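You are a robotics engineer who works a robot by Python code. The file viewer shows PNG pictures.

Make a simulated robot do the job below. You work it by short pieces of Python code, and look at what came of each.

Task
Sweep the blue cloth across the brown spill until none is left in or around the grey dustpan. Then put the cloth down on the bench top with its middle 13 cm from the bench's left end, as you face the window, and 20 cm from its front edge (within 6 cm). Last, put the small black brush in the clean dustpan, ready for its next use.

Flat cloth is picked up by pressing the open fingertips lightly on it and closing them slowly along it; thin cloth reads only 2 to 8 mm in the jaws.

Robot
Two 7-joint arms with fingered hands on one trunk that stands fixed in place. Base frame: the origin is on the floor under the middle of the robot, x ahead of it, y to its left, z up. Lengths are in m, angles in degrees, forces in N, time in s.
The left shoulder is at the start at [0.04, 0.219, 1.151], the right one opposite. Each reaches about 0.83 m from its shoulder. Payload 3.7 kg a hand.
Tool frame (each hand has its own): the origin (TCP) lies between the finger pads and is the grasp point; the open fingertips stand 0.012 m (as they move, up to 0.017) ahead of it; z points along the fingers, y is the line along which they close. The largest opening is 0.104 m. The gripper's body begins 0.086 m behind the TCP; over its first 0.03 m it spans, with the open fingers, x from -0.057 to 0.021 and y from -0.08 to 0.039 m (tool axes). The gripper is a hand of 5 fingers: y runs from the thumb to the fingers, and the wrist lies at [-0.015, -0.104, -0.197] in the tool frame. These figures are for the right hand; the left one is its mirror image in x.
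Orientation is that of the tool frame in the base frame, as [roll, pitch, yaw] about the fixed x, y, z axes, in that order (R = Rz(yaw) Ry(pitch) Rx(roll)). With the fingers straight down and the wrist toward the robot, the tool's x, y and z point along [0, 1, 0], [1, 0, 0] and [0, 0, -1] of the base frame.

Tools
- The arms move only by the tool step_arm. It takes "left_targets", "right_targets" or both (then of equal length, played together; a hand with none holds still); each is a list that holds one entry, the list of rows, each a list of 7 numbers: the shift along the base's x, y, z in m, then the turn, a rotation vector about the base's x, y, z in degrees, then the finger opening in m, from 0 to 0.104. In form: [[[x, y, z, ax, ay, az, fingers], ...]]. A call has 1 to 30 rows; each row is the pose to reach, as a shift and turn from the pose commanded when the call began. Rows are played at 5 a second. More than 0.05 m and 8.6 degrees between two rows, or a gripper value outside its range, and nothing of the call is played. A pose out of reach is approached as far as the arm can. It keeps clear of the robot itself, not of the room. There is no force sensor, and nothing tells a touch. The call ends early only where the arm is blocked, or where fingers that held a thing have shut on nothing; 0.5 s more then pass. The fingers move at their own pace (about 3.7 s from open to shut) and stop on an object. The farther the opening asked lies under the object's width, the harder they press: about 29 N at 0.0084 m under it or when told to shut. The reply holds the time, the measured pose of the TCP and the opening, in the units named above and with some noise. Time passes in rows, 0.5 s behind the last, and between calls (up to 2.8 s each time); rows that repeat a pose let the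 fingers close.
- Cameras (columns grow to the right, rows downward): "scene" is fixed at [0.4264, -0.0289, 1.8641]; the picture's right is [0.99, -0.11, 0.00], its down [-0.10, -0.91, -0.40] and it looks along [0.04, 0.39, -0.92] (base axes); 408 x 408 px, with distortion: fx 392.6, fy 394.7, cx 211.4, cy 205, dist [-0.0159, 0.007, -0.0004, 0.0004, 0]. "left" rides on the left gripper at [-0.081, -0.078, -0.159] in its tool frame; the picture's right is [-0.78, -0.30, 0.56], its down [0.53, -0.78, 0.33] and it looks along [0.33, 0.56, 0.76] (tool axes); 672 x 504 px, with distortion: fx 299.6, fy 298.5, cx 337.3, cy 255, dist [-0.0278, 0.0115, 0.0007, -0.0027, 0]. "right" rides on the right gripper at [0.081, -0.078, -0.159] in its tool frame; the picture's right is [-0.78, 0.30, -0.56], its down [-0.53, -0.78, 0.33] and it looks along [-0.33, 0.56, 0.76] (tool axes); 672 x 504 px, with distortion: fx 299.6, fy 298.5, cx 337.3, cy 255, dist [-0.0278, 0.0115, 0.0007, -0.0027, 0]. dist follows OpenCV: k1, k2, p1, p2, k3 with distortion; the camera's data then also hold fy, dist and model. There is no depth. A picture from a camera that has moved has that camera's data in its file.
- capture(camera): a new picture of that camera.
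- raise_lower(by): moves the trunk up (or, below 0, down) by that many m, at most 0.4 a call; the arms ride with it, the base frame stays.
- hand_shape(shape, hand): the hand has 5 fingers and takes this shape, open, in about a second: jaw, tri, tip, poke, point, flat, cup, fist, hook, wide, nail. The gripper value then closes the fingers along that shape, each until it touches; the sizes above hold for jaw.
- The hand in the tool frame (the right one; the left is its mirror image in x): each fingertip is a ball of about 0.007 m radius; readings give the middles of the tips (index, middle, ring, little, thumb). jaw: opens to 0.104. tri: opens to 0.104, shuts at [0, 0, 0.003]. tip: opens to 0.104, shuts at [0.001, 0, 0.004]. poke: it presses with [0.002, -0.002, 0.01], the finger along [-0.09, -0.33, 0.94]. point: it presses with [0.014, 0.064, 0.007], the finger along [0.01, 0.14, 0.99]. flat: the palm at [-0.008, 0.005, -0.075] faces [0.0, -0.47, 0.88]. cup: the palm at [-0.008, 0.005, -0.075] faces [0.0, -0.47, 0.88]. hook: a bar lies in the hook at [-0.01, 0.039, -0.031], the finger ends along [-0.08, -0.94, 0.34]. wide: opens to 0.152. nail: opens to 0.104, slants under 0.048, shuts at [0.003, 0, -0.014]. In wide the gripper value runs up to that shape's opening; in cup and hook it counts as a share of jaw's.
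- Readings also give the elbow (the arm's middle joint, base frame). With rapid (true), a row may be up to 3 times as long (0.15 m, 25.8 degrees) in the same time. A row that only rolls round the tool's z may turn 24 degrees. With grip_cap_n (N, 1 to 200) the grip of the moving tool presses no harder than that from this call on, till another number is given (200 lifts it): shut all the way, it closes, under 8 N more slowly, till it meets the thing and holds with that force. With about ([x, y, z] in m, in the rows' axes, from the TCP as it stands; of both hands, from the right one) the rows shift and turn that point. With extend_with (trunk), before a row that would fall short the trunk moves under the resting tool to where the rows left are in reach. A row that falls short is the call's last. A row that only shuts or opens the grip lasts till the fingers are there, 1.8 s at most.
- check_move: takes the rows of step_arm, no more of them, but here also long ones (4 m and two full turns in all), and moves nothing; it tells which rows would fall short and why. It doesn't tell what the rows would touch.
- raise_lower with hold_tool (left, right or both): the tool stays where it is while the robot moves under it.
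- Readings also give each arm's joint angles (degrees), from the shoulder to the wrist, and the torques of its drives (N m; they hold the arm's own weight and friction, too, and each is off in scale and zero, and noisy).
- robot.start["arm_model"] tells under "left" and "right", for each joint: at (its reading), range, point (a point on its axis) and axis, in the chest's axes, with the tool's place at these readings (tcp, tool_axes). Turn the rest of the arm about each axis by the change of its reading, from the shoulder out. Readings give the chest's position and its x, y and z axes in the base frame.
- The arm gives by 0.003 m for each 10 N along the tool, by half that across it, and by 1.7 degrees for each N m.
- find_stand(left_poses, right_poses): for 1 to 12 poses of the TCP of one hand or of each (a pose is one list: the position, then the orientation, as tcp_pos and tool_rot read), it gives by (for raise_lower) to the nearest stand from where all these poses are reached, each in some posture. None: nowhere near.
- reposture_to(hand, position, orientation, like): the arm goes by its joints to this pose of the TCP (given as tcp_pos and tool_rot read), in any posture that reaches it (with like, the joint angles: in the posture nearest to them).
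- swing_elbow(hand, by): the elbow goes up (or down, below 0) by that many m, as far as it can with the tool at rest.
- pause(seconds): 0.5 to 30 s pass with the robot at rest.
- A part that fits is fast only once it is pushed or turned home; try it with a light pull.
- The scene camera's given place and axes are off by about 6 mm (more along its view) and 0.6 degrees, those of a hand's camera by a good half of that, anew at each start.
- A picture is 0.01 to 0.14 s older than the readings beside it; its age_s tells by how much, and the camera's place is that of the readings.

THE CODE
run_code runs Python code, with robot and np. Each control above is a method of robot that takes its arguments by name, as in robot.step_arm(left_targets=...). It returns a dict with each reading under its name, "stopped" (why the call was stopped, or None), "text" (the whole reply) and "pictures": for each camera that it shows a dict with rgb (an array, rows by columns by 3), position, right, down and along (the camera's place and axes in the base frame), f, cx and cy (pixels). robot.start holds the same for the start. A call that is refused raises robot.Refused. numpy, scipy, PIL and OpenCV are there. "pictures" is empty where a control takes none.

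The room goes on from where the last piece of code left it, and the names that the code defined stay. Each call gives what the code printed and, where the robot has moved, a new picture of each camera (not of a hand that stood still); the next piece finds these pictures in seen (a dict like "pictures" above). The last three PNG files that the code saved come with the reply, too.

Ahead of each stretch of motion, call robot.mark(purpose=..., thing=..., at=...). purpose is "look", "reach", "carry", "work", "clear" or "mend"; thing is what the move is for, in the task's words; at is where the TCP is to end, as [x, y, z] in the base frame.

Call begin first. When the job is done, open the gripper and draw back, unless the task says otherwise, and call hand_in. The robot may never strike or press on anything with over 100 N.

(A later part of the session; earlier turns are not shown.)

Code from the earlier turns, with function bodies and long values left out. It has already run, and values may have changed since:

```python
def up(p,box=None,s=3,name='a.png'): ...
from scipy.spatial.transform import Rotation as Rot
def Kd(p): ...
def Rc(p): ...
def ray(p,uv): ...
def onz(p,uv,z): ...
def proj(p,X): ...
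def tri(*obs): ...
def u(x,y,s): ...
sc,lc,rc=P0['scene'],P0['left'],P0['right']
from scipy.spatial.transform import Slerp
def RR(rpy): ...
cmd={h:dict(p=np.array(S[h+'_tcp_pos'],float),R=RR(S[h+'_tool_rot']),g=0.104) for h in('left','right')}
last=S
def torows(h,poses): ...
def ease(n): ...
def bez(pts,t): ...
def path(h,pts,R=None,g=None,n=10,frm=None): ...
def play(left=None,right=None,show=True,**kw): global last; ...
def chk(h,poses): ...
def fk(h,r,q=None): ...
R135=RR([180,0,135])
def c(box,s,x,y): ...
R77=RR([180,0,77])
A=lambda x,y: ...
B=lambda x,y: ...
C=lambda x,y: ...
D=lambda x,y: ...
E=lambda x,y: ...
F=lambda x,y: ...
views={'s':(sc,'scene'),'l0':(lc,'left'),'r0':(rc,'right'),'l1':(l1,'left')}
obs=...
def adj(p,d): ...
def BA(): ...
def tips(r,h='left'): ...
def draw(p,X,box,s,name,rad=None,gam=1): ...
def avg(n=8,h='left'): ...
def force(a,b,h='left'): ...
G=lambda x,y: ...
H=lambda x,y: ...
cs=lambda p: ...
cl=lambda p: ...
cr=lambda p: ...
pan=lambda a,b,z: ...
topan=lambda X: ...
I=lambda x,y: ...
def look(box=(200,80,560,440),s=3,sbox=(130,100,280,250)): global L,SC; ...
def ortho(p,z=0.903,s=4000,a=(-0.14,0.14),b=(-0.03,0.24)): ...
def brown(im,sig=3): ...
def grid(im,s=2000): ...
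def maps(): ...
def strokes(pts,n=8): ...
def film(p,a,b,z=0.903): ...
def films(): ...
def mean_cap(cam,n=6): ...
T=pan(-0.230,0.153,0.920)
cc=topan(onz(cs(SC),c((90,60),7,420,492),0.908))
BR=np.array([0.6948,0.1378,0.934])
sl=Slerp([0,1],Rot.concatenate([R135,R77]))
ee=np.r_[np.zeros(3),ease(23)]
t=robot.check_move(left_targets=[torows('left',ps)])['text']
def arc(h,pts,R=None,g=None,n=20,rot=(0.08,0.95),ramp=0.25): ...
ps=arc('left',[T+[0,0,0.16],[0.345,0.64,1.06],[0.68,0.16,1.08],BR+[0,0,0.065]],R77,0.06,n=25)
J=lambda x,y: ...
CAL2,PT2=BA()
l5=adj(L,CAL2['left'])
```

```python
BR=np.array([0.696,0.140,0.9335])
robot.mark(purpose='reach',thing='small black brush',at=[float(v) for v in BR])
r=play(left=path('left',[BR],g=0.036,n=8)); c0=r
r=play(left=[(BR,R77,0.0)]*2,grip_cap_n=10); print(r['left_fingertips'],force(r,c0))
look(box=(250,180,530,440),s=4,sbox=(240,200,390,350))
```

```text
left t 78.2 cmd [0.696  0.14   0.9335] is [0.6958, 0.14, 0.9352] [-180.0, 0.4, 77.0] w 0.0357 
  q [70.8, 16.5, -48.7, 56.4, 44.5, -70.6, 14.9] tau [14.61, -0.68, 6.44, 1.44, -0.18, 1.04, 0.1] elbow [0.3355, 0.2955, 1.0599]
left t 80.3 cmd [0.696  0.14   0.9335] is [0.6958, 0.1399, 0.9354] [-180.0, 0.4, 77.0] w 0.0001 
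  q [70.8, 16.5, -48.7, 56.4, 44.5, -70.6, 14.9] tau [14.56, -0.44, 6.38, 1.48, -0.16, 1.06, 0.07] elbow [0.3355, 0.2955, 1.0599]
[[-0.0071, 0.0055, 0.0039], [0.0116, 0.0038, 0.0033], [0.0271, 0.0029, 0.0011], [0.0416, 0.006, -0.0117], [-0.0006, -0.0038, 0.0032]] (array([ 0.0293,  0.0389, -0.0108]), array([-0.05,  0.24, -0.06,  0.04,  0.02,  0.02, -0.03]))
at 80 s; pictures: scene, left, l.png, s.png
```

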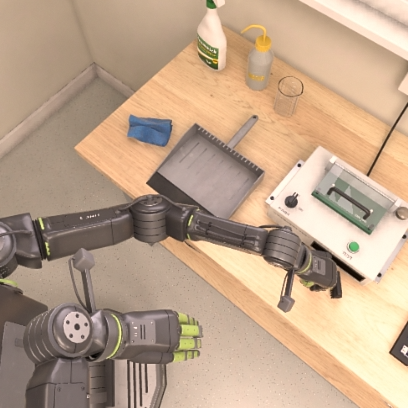

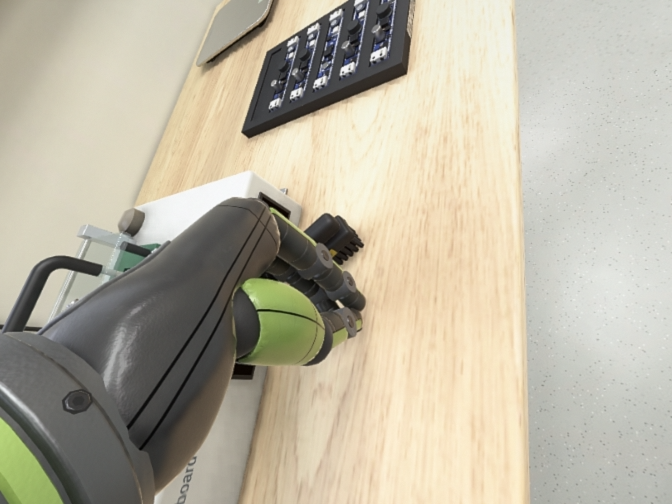

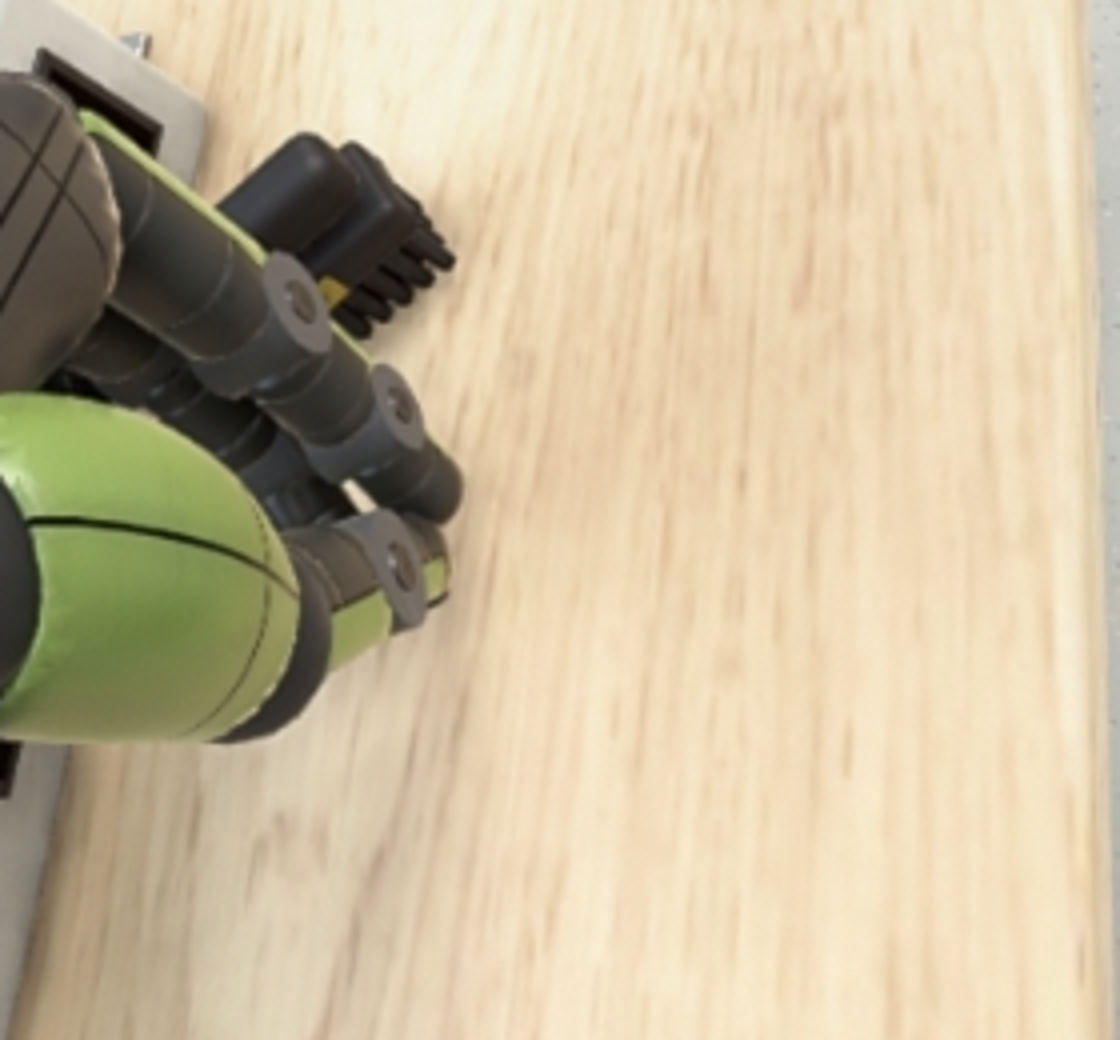

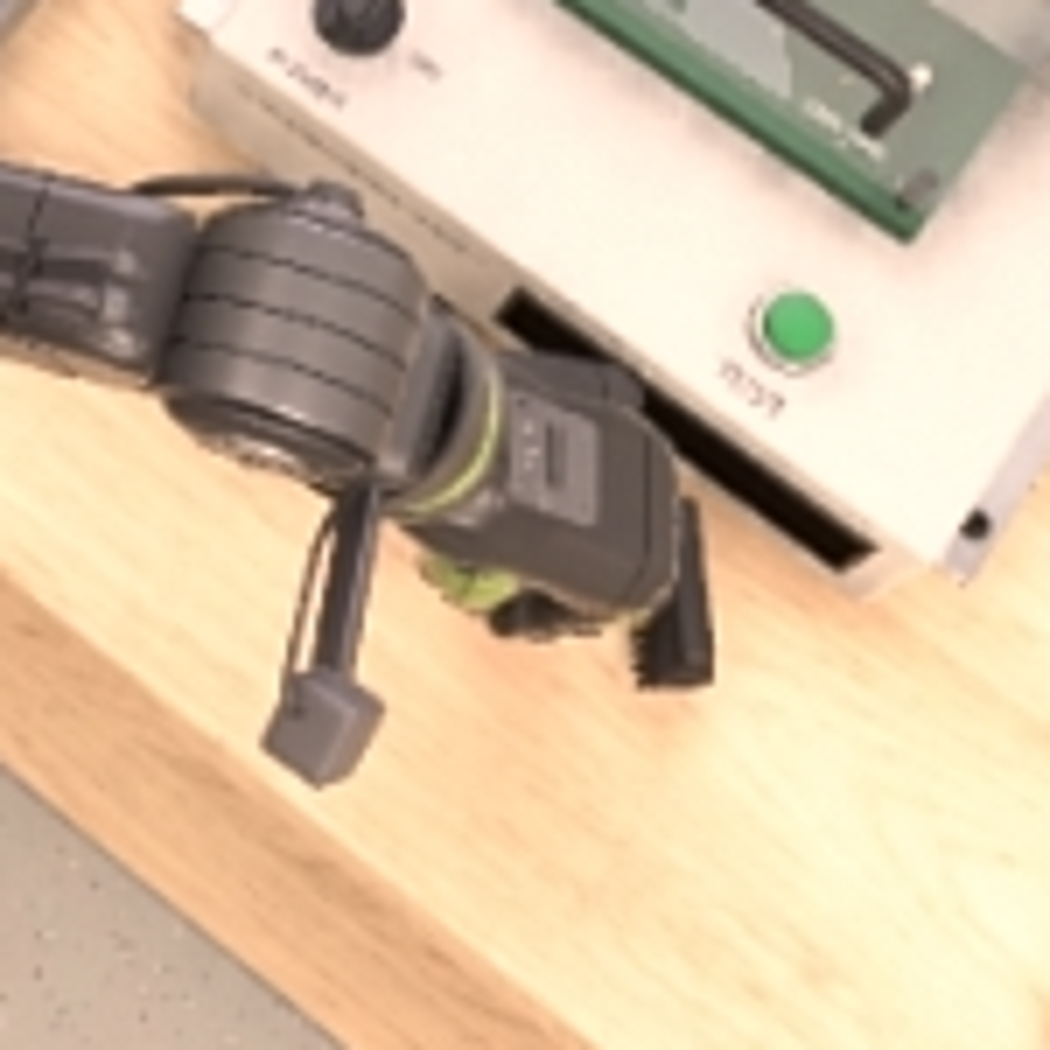

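```python
CAL=CAL2
print(c0['left_fingertips']); print(last['text'])
l6,s6=L,SC
K=lambda x,y:c((240,200),7,x,y)
print('bristle near',tri((cl(l6),J(452,264)),(cs(s6),K(637,686))), onz(cl(l6),J(452,264),0.9),onz(cl(l6),J(362,335),0.9))
print('top near',tri((cl(l6),J(311,150)),(cs(s6),K(700,660))),onz(cl(l6),J(311,150),0.942))
print('top far',onz(cs(s6),K(685,500),0.942))
print('top edge',onz(cl(l6),J(296,135),0.941),onz(cl(l6),J(217,205),0.941))
up(l6,(280,180,400,340),7,'l.png'); up(s6,(300,255,370,325),14,'s.png')
rr=robot.capture(camera='right')['pictures']['right']; up(rr,(200,50,380,200),6,'r.png')
```

```text
[[-0.006, 0.024, 0.0036], [0.0106, 0.0247, 0.0045], [0.0271, 0.0248, 0.0008], [0.0429, 0.0278, -0.0116], [0.0004, -0.0243, 0.003]]
time: 80.3
left_tcp_pos: [0.6958, 0.1399, 0.9354]
left_tool_rot: [-180.0, 0.4, 77.0]
left_gripper_width: 0.0001
left_shape: jaw
left_fingertips: [[-0.0071, 0.0055, 0.0039], [0.0116, 0.0038, 0.0033], [0.0271, 0.0029, 0.0011], [0.0416, 0.006, -0.0117], [-0.0006, -0.0038, 0.0032]]
left_joint angles: [70.8, 16.5, -48.7, 56.4, 44.5, -70.6, 14.9]
left_joint torques: [14.56, -0.44, 6.38, 1.48, -0.16, 1.06, 0.07]
left_elbow: [0.3355, 0.2955, 1.0599]
right_tcp_pos: [0.3584, 0.0432, 1.1615]
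right_tool_rot: [-179.9, 0.1, 90.0]
right_gripper_width: 0.1035
right_shape: jaw
right_fingertips: [[0.0064, 0.0586, 0.0027], [-0.0111, 0.0589, 0.0037], [-0.0281, 0.059, 0.0001], [-0.043, 0.0567, -0.0193], [-0.0002, -0.0588, 0.0019]]
right_joint angles: [136.7, 11.8, -91.9, 109.2, -81.0, 87.1, -83.1]
right_joint torques: [7.13, 3.06, 4.65, -4.18, -1.04, 0.03, -0.04]
right_elbow: [0.2564, -0.2679, 1.3814]
left joints allow a turn about the tool's z of: [40.0, -70.0]
trunk travel left (down, up): [-0.388, 0.084]
chest position: [0.0035, 0.0003, 1.1505]
chest axes: [[1.0, 0.0, -0.0026], [0.0, 1.0, -0.0007], [0.0026, 0.0007, 1.0]]
bristle near (array([0.7486, 0.1077, 0.8985]), [0.0003, 0.0003]) [0.7474 0.1071 0.9   ] [0.7507 0.1307 0.9   ]
top near (array([0.7583, 0.1079, 0.9394]), [0.0004, 0.0004]) [0.7557 0.107  0.942 ]
top far [0.7646 0.162  0.942 ]
top edge [0.7621 0.1076 0.941 ] [0.7646 0.1274 0.941 ]
at 80 s; pictures: l.png, s.png, r.png
```

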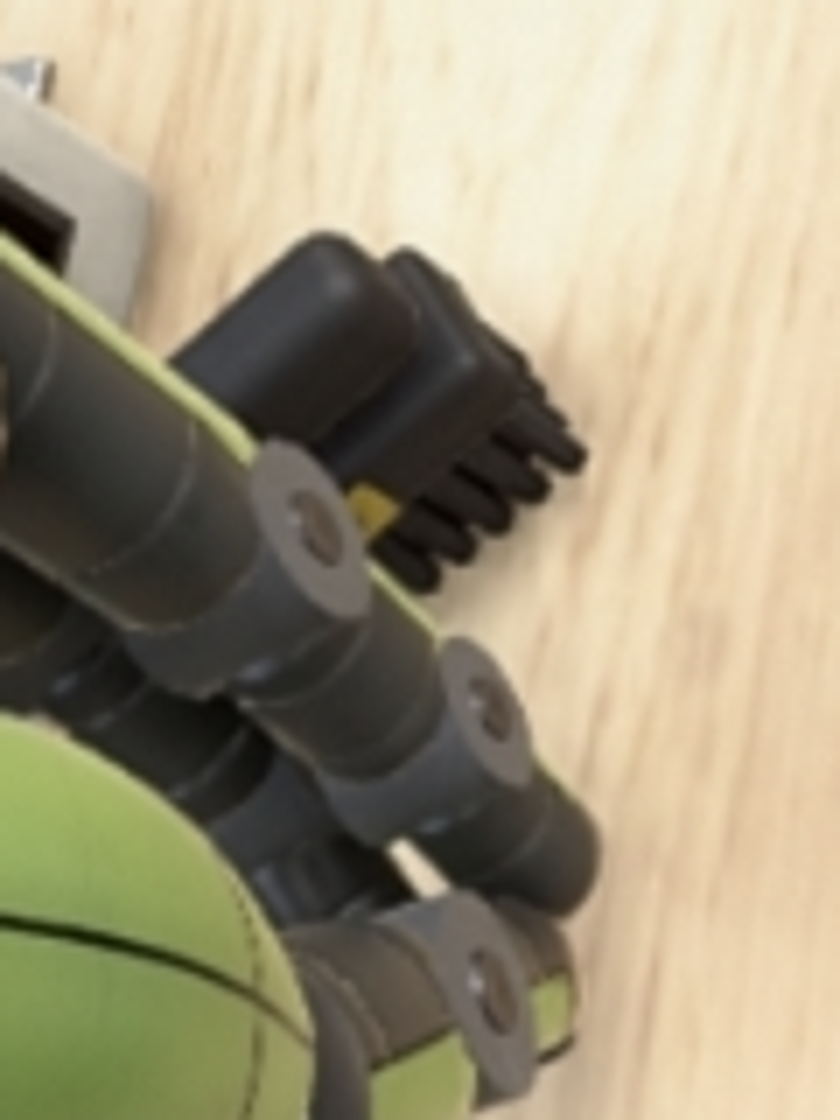

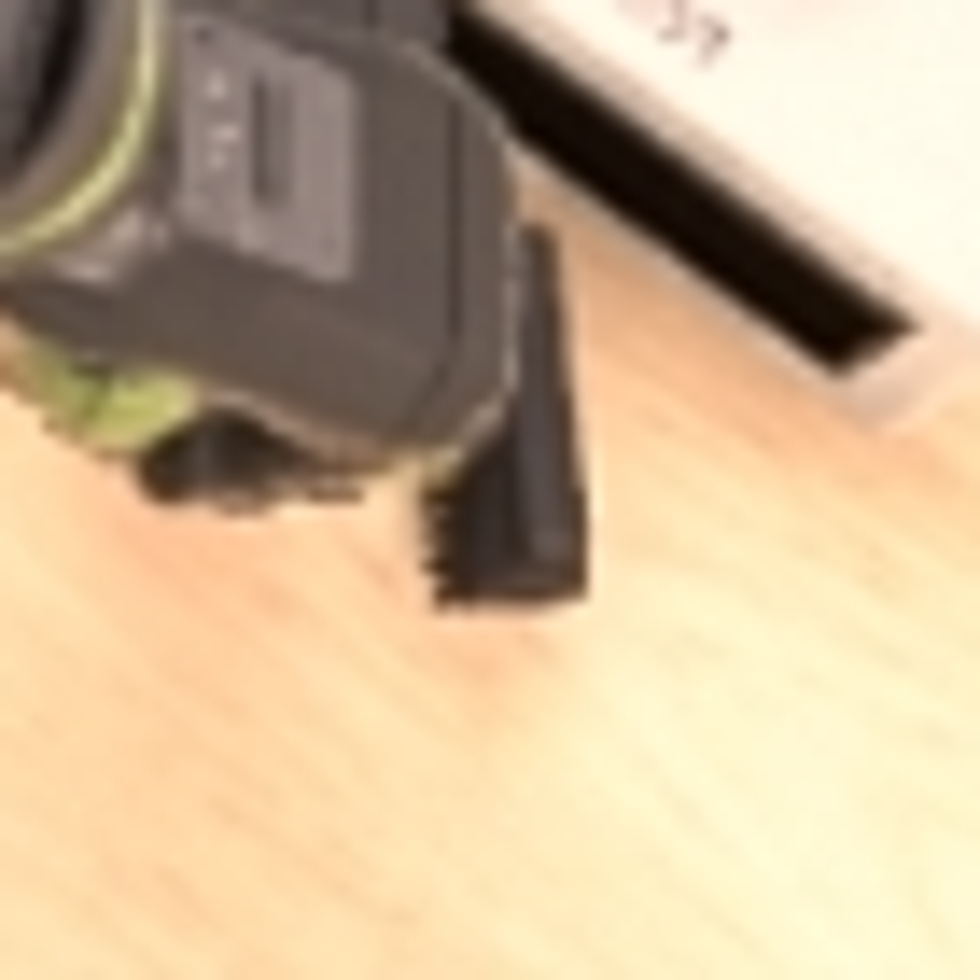

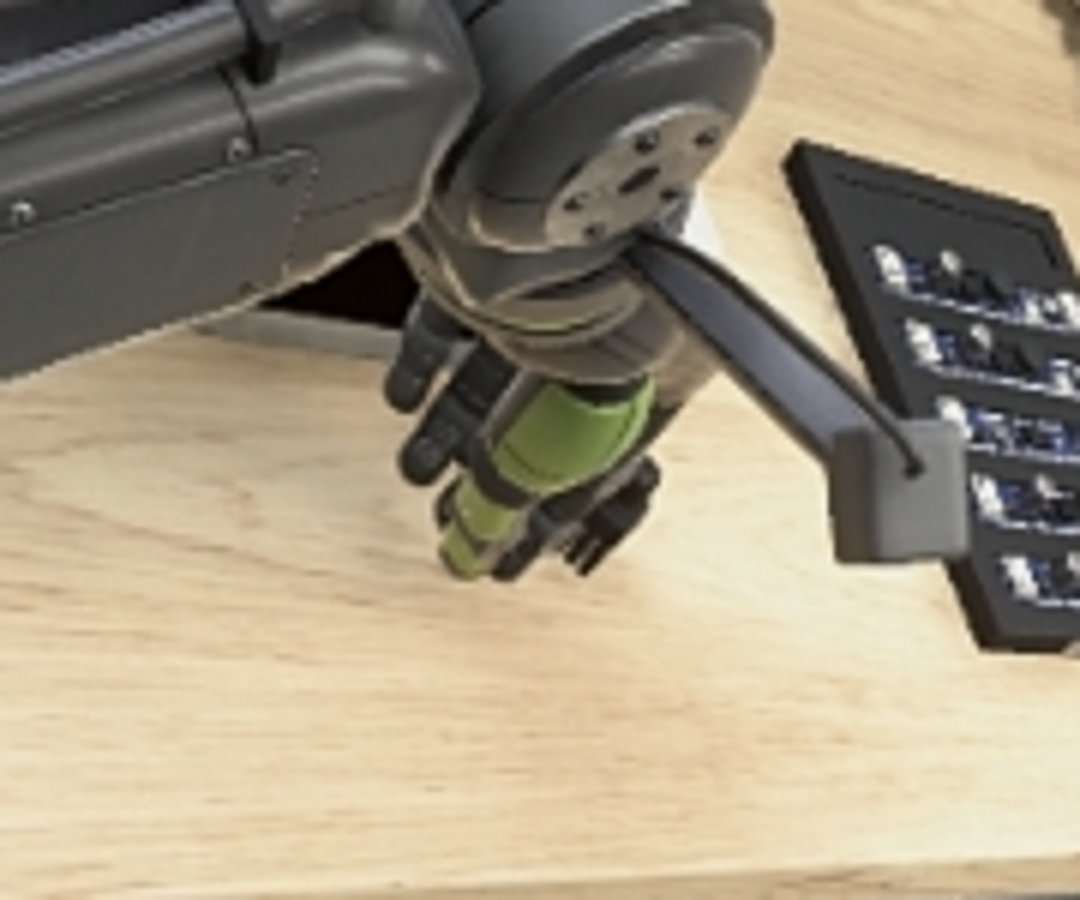

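```python
def totool(p,r,uv,x):
    o,v=ray(cl(p),uv); R=RR(r['left_tool_rot']); o=R.inv().apply(o-r['left_tcp_pos']); v=R.inv().apply(v); return o+v*(x-o[0])/v[0]
print('index DIP',totool(l6,last,J(400,402),-0.015),'PIP',totool(l6,last,J(298,300),-0.017))
M=lambda x,y:c((280,180),7,x,y)
# block shoulder height: the near corner lies over about (0.748,0.105)
o,v=ray(cl(l6),M(470,362)); t=((np.array([0.7485,0.1055])-o[:2])@v[:2])/(v[:2]@v[:2]); print('shoulder',o+v*t)
print('tester top right front',topan(tri((cl(l6),(251,172)),(cl(lc),u(857,56,2)),(cr(rc),u(640,187,2)))[0]))
print('tester base right',topan(onz(cl(l6),J(205,110),0.9)),topan(onz(cl(l6),J(10,1030),0.9)))
Bc=np.array([0.7605,0.134,0.935]); print(topan(Bc))
def lean(yaw,th):
    R=RR([180,0,yaw]); return R*Rot.from_euler('y',th,degrees=True)
hand=[]
for x,dz,dy in[(-0.006,0,0),(0.011,0,0),(0.028,-0.004,0),(0.044,-0.016,0.003)]:
    for y,z in[(0.021,0.004),(0.030,-0.012),(0.039,-0.042)]: hand.append([x,y+dy,z+dz])
hand=np.array(hand)
for th in[0,20,30,35,40]:
    R=lean(82,th); P=Bc-0.005*np.array([np.cos(np.radians(82)),np.sin(np.radians(82)),0])
    X=np.array([topan(x) for x in P+R.apply(hand)]); d=np.hypot(np.maximum(0.138-X[:,1],0),np.maximum(X[:,2]-0.97,0))-0.008
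    print(th,'z axis',R.apply([0,0,1]),'clear',d.min().round(4),d.argmin())
    chk('left',[(BR+[0,0,0.05],R77,.02),(P+[0,0,0.06],R,.03),(P,R,.03),(P+[0,0,0.06],R,.03),(pan(0,0.12,1.0),lean(110,th),.03),(pan(0,0.12,0.938),lean(110,th),.03)])
```

```text
index DIP [-0.015   0.0153 -0.0021] PIP [-0.017   0.0237 -0.0276]
shoulder [0.7485 0.1056 0.9248]
tester top right front [0.487  0.1368 0.9655]
tester base right [0.4883 0.1391 0.9   ] [0.2845 0.137  0.9   ]
[0.4327 0.0895 0.935 ]
0 z axis [ 0. -0. -1.] clear -0.008 10
left hand would fall short: row 2, 3, 4 (row 2: the arm is stretched; short by 0.011 m and 1.0 degrees; another posture of the arm reaches the last pose; with extend_with the robot looks for a place from which the rows are in reach)
left fingertips at the last pose, as now bent (base frame): [[0.484, 0.457, 0.936], [0.477, 0.474, 0.936], [0.47, 0.488, 0.939], [0.468, 0.503, 0.952], [0.473, 0.46, 0.937]]
20 z axis [ 0.0476  0.3387 -0.9397] clear 0.0003 9
left hand would fall short: row 2, 3, 4 (row 2: the arm is stretched; short by 0.01 m and 3.0 degrees; another posture of the arm reaches the last pose; with extend_with the robot looks for a place from which the rows are in reach)
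left fingertips at the last pose, as now bent (base frame): [[0.483, 0.459, 0.934], [0.477, 0.474, 0.94], [0.471, 0.487, 0.948], [0.47, 0.497, 0.965], [0.473, 0.461, 0.937]]
30 z axis [ 0.0696  0.4951 -0.866 ] clear 0.0044 9
left hand would fall short: row 2, 3, 4 (row 2: the arm is stretched; short by 0.012 m and 5.0 degrees; another posture of the arm reaches the last pose; with extend_with the robot looks for a place from which the rows are in reach)
left fingertips at the last pose, as now bent (base frame): [[0.483, 0.46, 0.933], [0.477, 0.474, 0.942], [0.472, 0.485, 0.952], [0.472, 0.492, 0.971], [0.473, 0.462, 0.937]]
35 z axis [ 0.0798  0.568  -0.8192] clear 0.0067 9
left hand would fall short: row 2, 3, 4 (row 2: the arm is stretched; short by 0.013 m and 6.0 degrees; another posture of the arm reaches the last pose; with extend_with the robot looks for a place from which the rows are in reach)
left fingertips at the last pose, as now bent (base frame): [[0.483, 0.46, 0.932], [0.477, 0.474, 0.943], [0.472, 0.484, 0.954], [0.473, 0.49, 0.974], [0.473, 0.462, 0.937]]
40 z axis [ 0.0895  0.6365 -0.766 ] clear 0.0094 9
left hand would fall short: row 2, 3, 4 (row 2: the arm is stretched; short by 0.014 m and 8.0 degrees; another posture of the arm reaches the last pose; with extend_with the robot looks for a place from which the rows are in reach)
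left fingertips at the last pose, as now bent (base frame): [[0.483, 0.461, 0.932], [0.477, 0.474, 0.944], [0.472, 0.483, 0.956], [0.474, 0.487, 0.976], [0.472, 0.462, 0.937]]
at 80 s; pictures: scene
```

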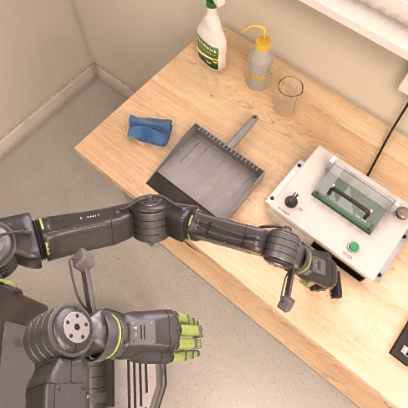

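```python
def lean(yaw,th,ph=0):
    return RR([180,0,yaw])*Rot.from_euler('y',th,degrees=True)*Rot.from_euler('x',-ph,degrees=True)
ax=np.array([np.cos(np.radians(82)),np.sin(np.radians(82)),0])
for th in[20,30,35]:
  for ph in[5,10,15]:
    R=lean(82,th,ph); P=Bc-0.007*ax
    X=np.array([topan(x) for x in P+R.apply(hand)]); d=np.hypot(np.maximum(0.138-X[:,1],0),np.maximum(X[:,2]-0.966,0))-0.008
    t=robot.check_move(left_targets=[torows('left',[(BR+[0,0,0.04],R77,.02),(P+[0,0,0.04]-0.015*ax,R,.03),(P,R,.03),(P+[-0.01,0,0.04]-0.015*ax,R,.03),(pan(0,0.12,1.0),lean(110,th),.03),(pan(0,0.12,0.938),lean(110,th),.03)])])['text']
    print(th,ph,'z axis',R.apply([0,0,1]),'clear',d.min().round(4),d.argmin(),t.split('\n')[0][:150])
```

```text
20 5 z axis [ 0.1337  0.3253 -0.9361] clear 0.0031 9 every row is in reach
20 10 z axis [ 0.2188  0.3094 -0.9254] clear 0.0045 9 every row is in reach
20 15 z axis [ 0.3023  0.2911 -0.9077] clear 0.0059 9 every row is in reach
30 5 z axis [ 0.1556  0.4811 -0.8627] clear 0.0078 9 every row is in reach
30 10 z axis [ 0.2405  0.4634 -0.8529] clear 0.0097 9 every row is in reach
30 15 z axis [ 0.3235  0.4422 -0.8365] clear 0.0117 9 every row is in reach
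35 5 z axis [ 0.1658  0.5537 -0.816 ] clear 0.0109 9 every row is in reach
35 10 z axis [ 0.2506  0.5352 -0.8067] clear 0.013 9 every row is in reach
35 15 z axis [ 0.3334  0.5126 -0.7912] clear 0.0151 9 every row is in reach
at 80 s; pictures: scene
```

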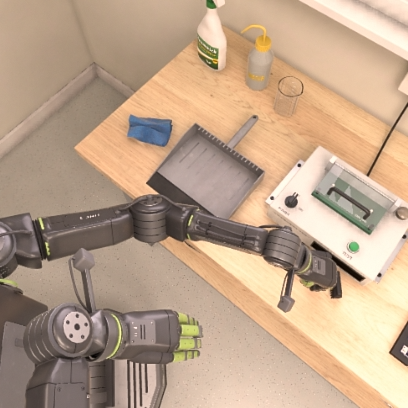

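```python
RG=lean(82,27,7); PG=Bc-0.007*ax; PG[2]=0.934
HV=PG+[0,0,0.036]-0.012*ax
ps=arc('left',[BR+[0,0,0.055],HV+[-0.02,0,0.012],HV],RG,0.034,n=10)
t=robot.check_move(left_targets=[torows('left',ps+[(PG,RG,0.03)])])['text']; print(t)
if 'every row' in t:
    robot.mark(purpose='mend',thing='small black brush',at=[float(v) for v in PG])
    r=play(left=ps); print(r['left_fingertips']); look(box=(250,180,530,440),s=4,sbox=(260,220,400,360))
    rr=robot.capture(camera='right')['pictures']['right']; up(rr,(200,50,380,200),6,'r.png')
```

```text
every row is in reach
left fingertips at the last pose, as now bent (base frame): [[0.764, 0.121, 0.93], [0.765, 0.137, 0.938], [0.766, 0.15, 0.947], [0.768, 0.157, 0.966], [0.756, 0.129, 0.933]]
left t 82.8 cmd [0.7579 0.1152 0.97  ] is [0.7593, 0.114, 0.9727] [173.0, -26.9, 82.2] w 0.0347 
  q [83.5, -2.3, -66.1, 29.1, 26.9, -62.1, 17.9] tau [15.76, -1.22, 4.1, 0.49, -0.45, 0.99, 0.03] elbow [0.3534, 0.1873, 1.1204]
[[-0.0056, 0.0238, 0.0038], [0.0112, 0.0241, 0.0027], [0.0276, 0.0254, 0.0007], [0.0419, 0.0261, -0.0121], [-0.0001, -0.0249, 0.0033]]
at 83 s; pictures: scene, left, l.png, s.png, r.png
```

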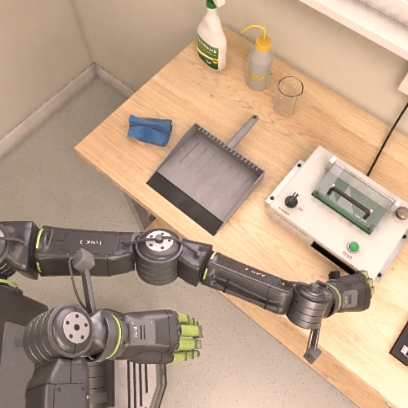

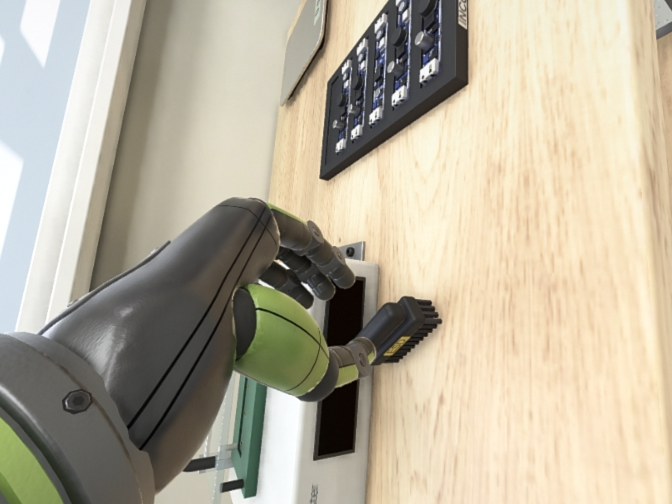

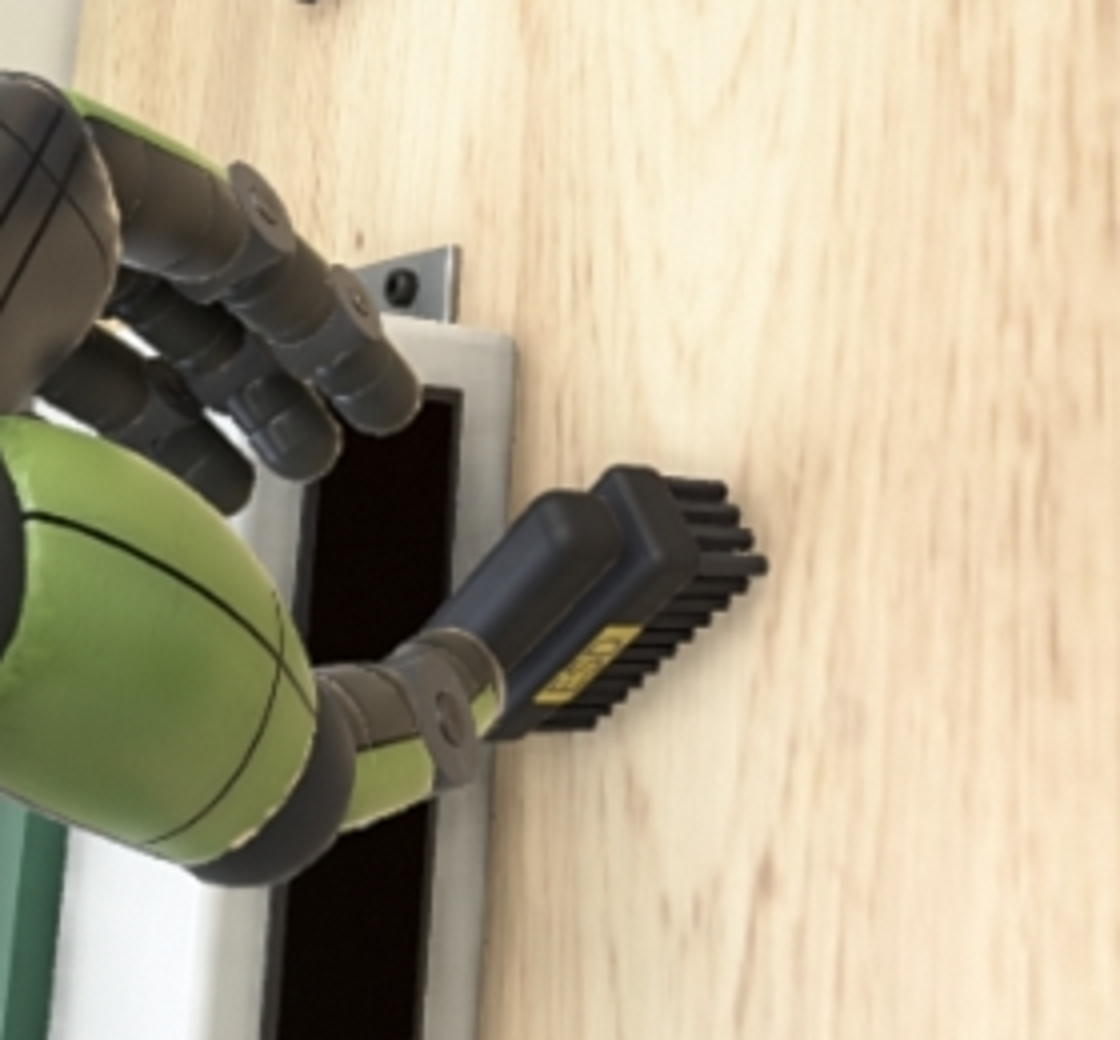

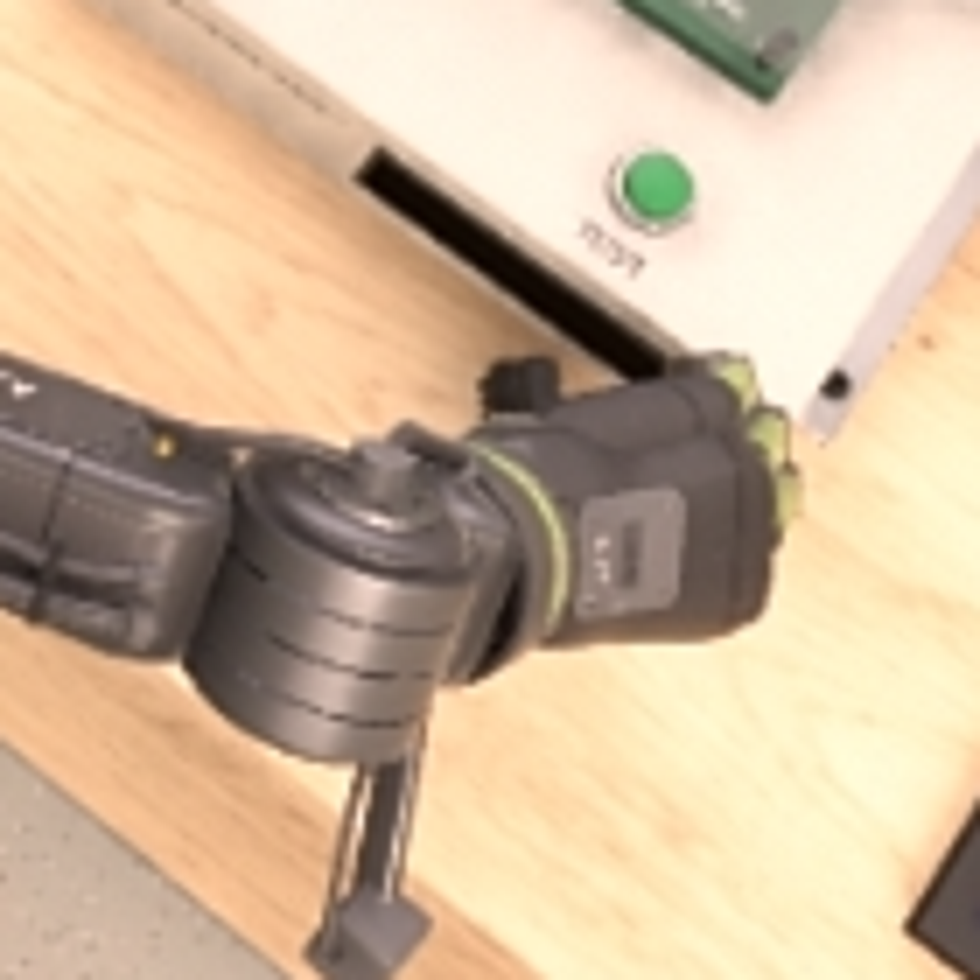

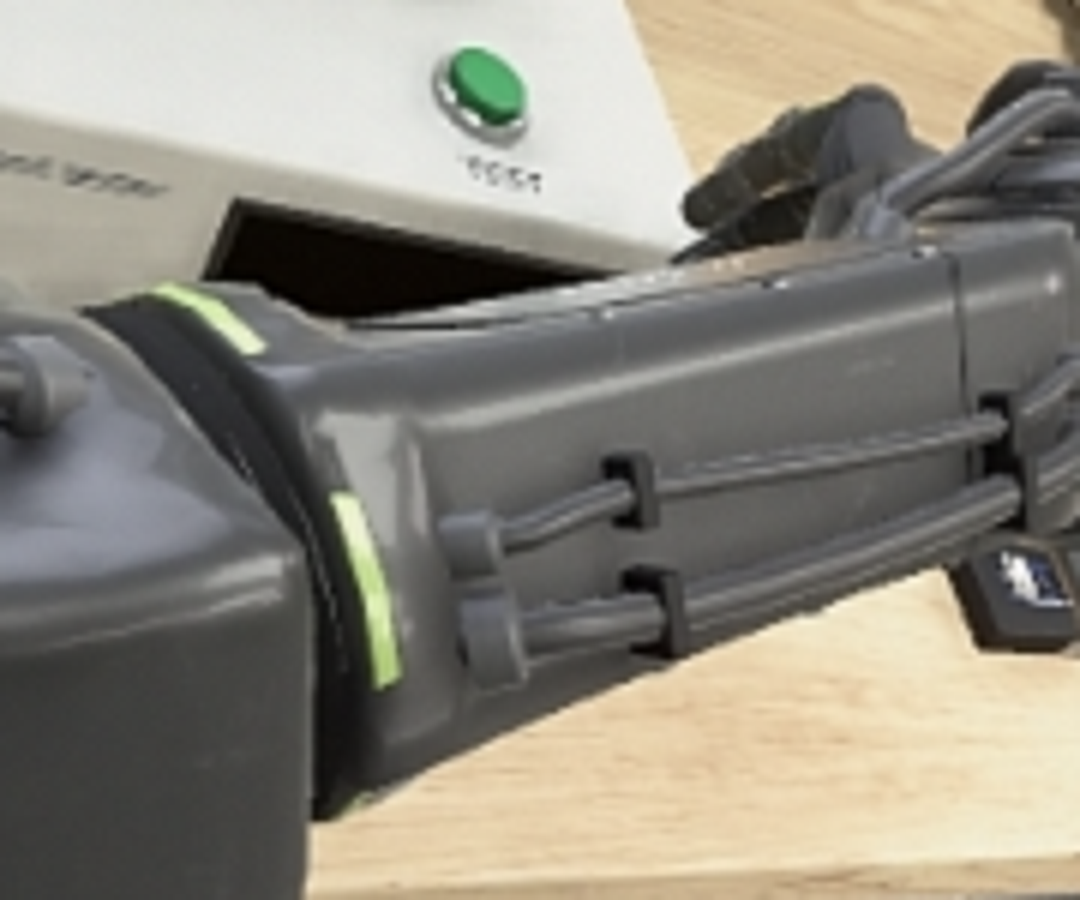

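```python
l7=L
print('bristle near',tri((cl(l6),J(452,264)),(cl(l7),J(765,565))),onz(cl(l7),J(765,565),0.9),'far',onz(cl(l7),J(594,724),0.9),'other near',onz(cl(l7),J(724,489),0.9))
print('ridge corner',tri((cl(l6),M(330,270)),(cl(l7),J(556,535))))
print('block corner',tri((cl(l6),M(470,362)),(cl(l7),J(660,560))))
n_=onz(cl(l7),J(765,565),0.9); f_=onz(cl(l7),J(594,724),0.9); o_=onz(cl(l7),J(724,489),0.9)
ctr=(f_+o_)/2; print(ctr,np.degrees(np.arctan2(*(f_-n_)[[1,0]])))
if np.linalg.norm(ctr[:2]-Bc[:2])<0.005:
    PG=PG+[-0.0008,0,-0.0003]
    robot.mark(purpose='reach',thing='small black brush',at=[float(v) for v in PG])
    c0=last
    r=play(left=path('left',[PG+[0,0,0.012]-0.008*ax,PG],g=0.028,n=7)); print(r['left_fingertips'],force(r,c0)); look(box=(250,180,530,440),s=4,sbox=(260,220,400,360))
```

```text
bristle near (array([0.748 , 0.1073, 0.9002]), [0.0006, 0.0006]) [0.7489 0.1078 0.9   ] far [0.7543 0.164  0.9   ] other near [0.7651 0.106  0.9   ]
ridge corner (array([0.7532, 0.1074, 0.9441]), [0.0001, 0.0001])
block corner (array([0.7468, 0.1053, 0.9271]), [0.0002, 0.0002])
[0.7597 0.135  0.9   ] 84.50501297803908
left t 84.7 cmd [0.7587 0.1271 0.9337] is [0.7592, 0.1251, 0.9354] [173.0, -26.9, 82.2] w 0.0273 
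  q [81.2, -0.2, -71.6, 30.2, 29.5, -58.8, 21.0] tau [15.39, -0.96, 4.09, 0.2, -0.47, 0.72, 0.09] elbow [0.3526, 0.1988, 1.1067]
[[-0.0059, 0.0209, 0.0041], [0.0116, 0.0203, 0.0042], [0.0267, 0.0211, -0.0004], [0.0423, 0.0238, -0.0125], [-0.0001, -0.0215, 0.0029]] (array([-1.0408,  0.6122, -0.1613]), array([-0.37,  0.26, -0.01, -0.29, -0.02, -0.27,  0.06]))
at 85 s; pictures: scene, left, l.png, s.png
```

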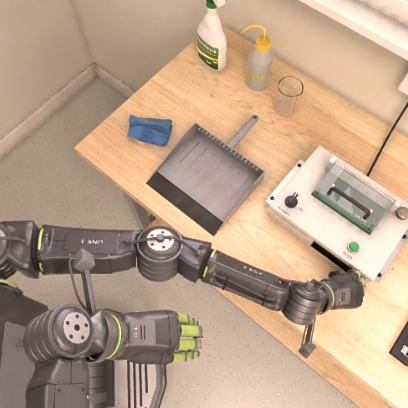

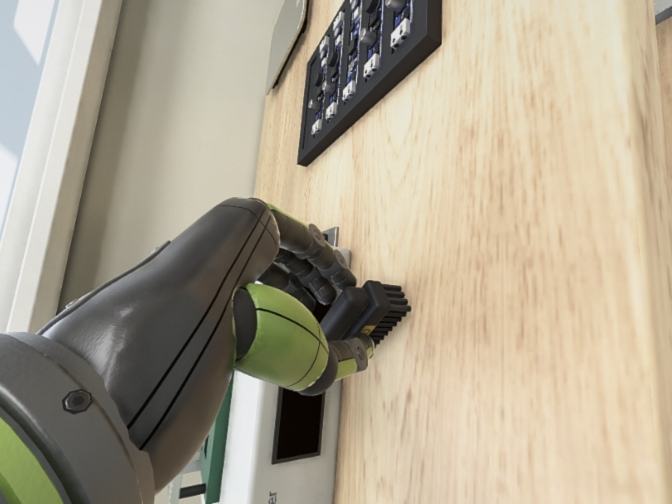

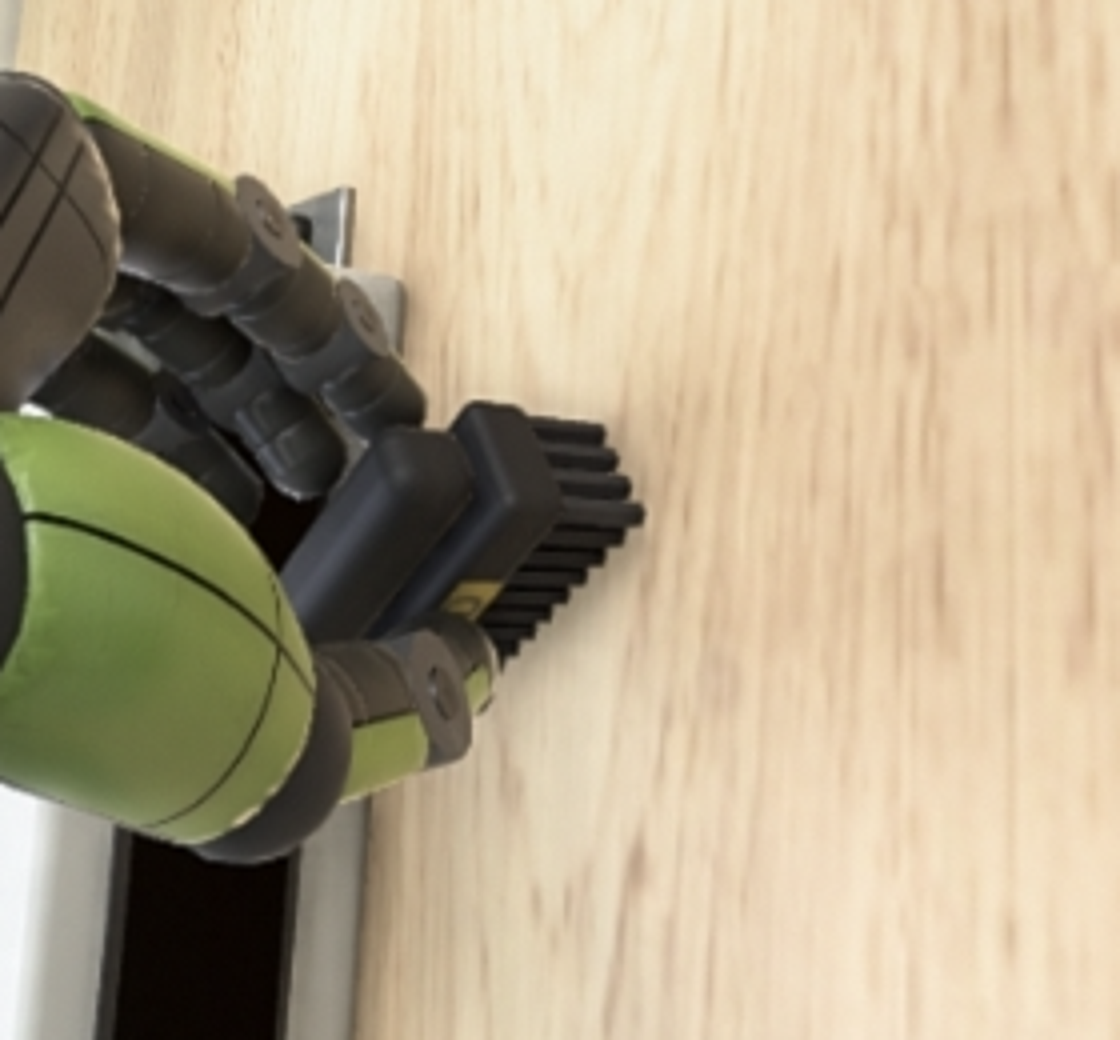

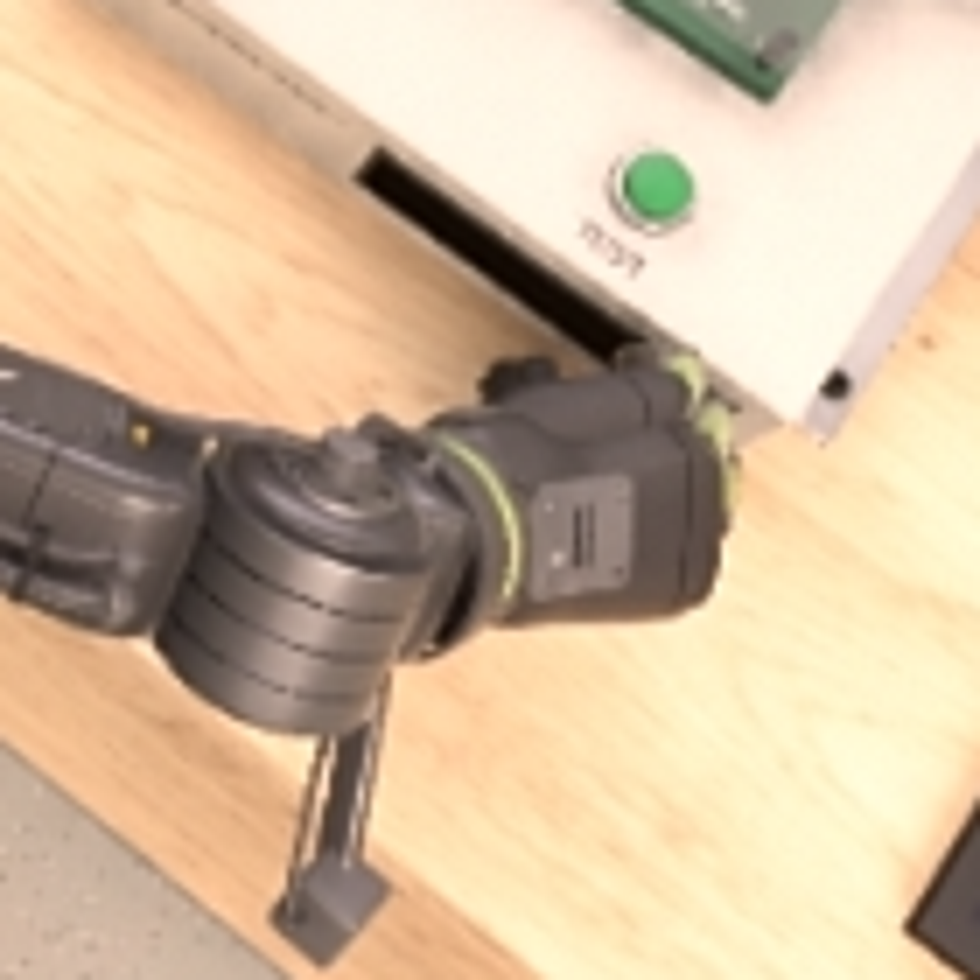

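```python
PG=PG+[0,0,0.0012]; c0=last
r=play(left=[(PG,RG,0.02),(PG,RG,0.0),(PG,RG,0.0)],grip_cap_n=7); print(r['left_fingertips'],force(r,c0)); look(box=(250,180,530,440),s=4,sbox=(260,220,400,360))
```

```text
left t 86.7 cmd [0.7587 0.1271 0.9349] is [0.7587, 0.1249, 0.9371] [173.0, -27.0, 82.1] w 0.0098 
  q [81.3, -0.4, -71.5, 30.0, 29.7, -58.8, 20.7] tau [14.75, -1.15, 3.67, -0.03, -0.39, 0.56, 0.11] elbow [0.3557, 0.1971, 1.1086]
[[-0.0051, 0.0126, 0.0047], [0.0105, 0.0093, 0.0041], [0.0275, 0.0059, 0.0002], [0.0429, 0.0065, -0.0118], [0.0008, -0.0162, 0.0036]] (array([-0.5221,  0.1234, -0.7672]), array([-0.64, -0.19, -0.42, -0.23,  0.08, -0.16,  0.02]))
at 87 s; pictures: scene, left, l.png, s.png
```

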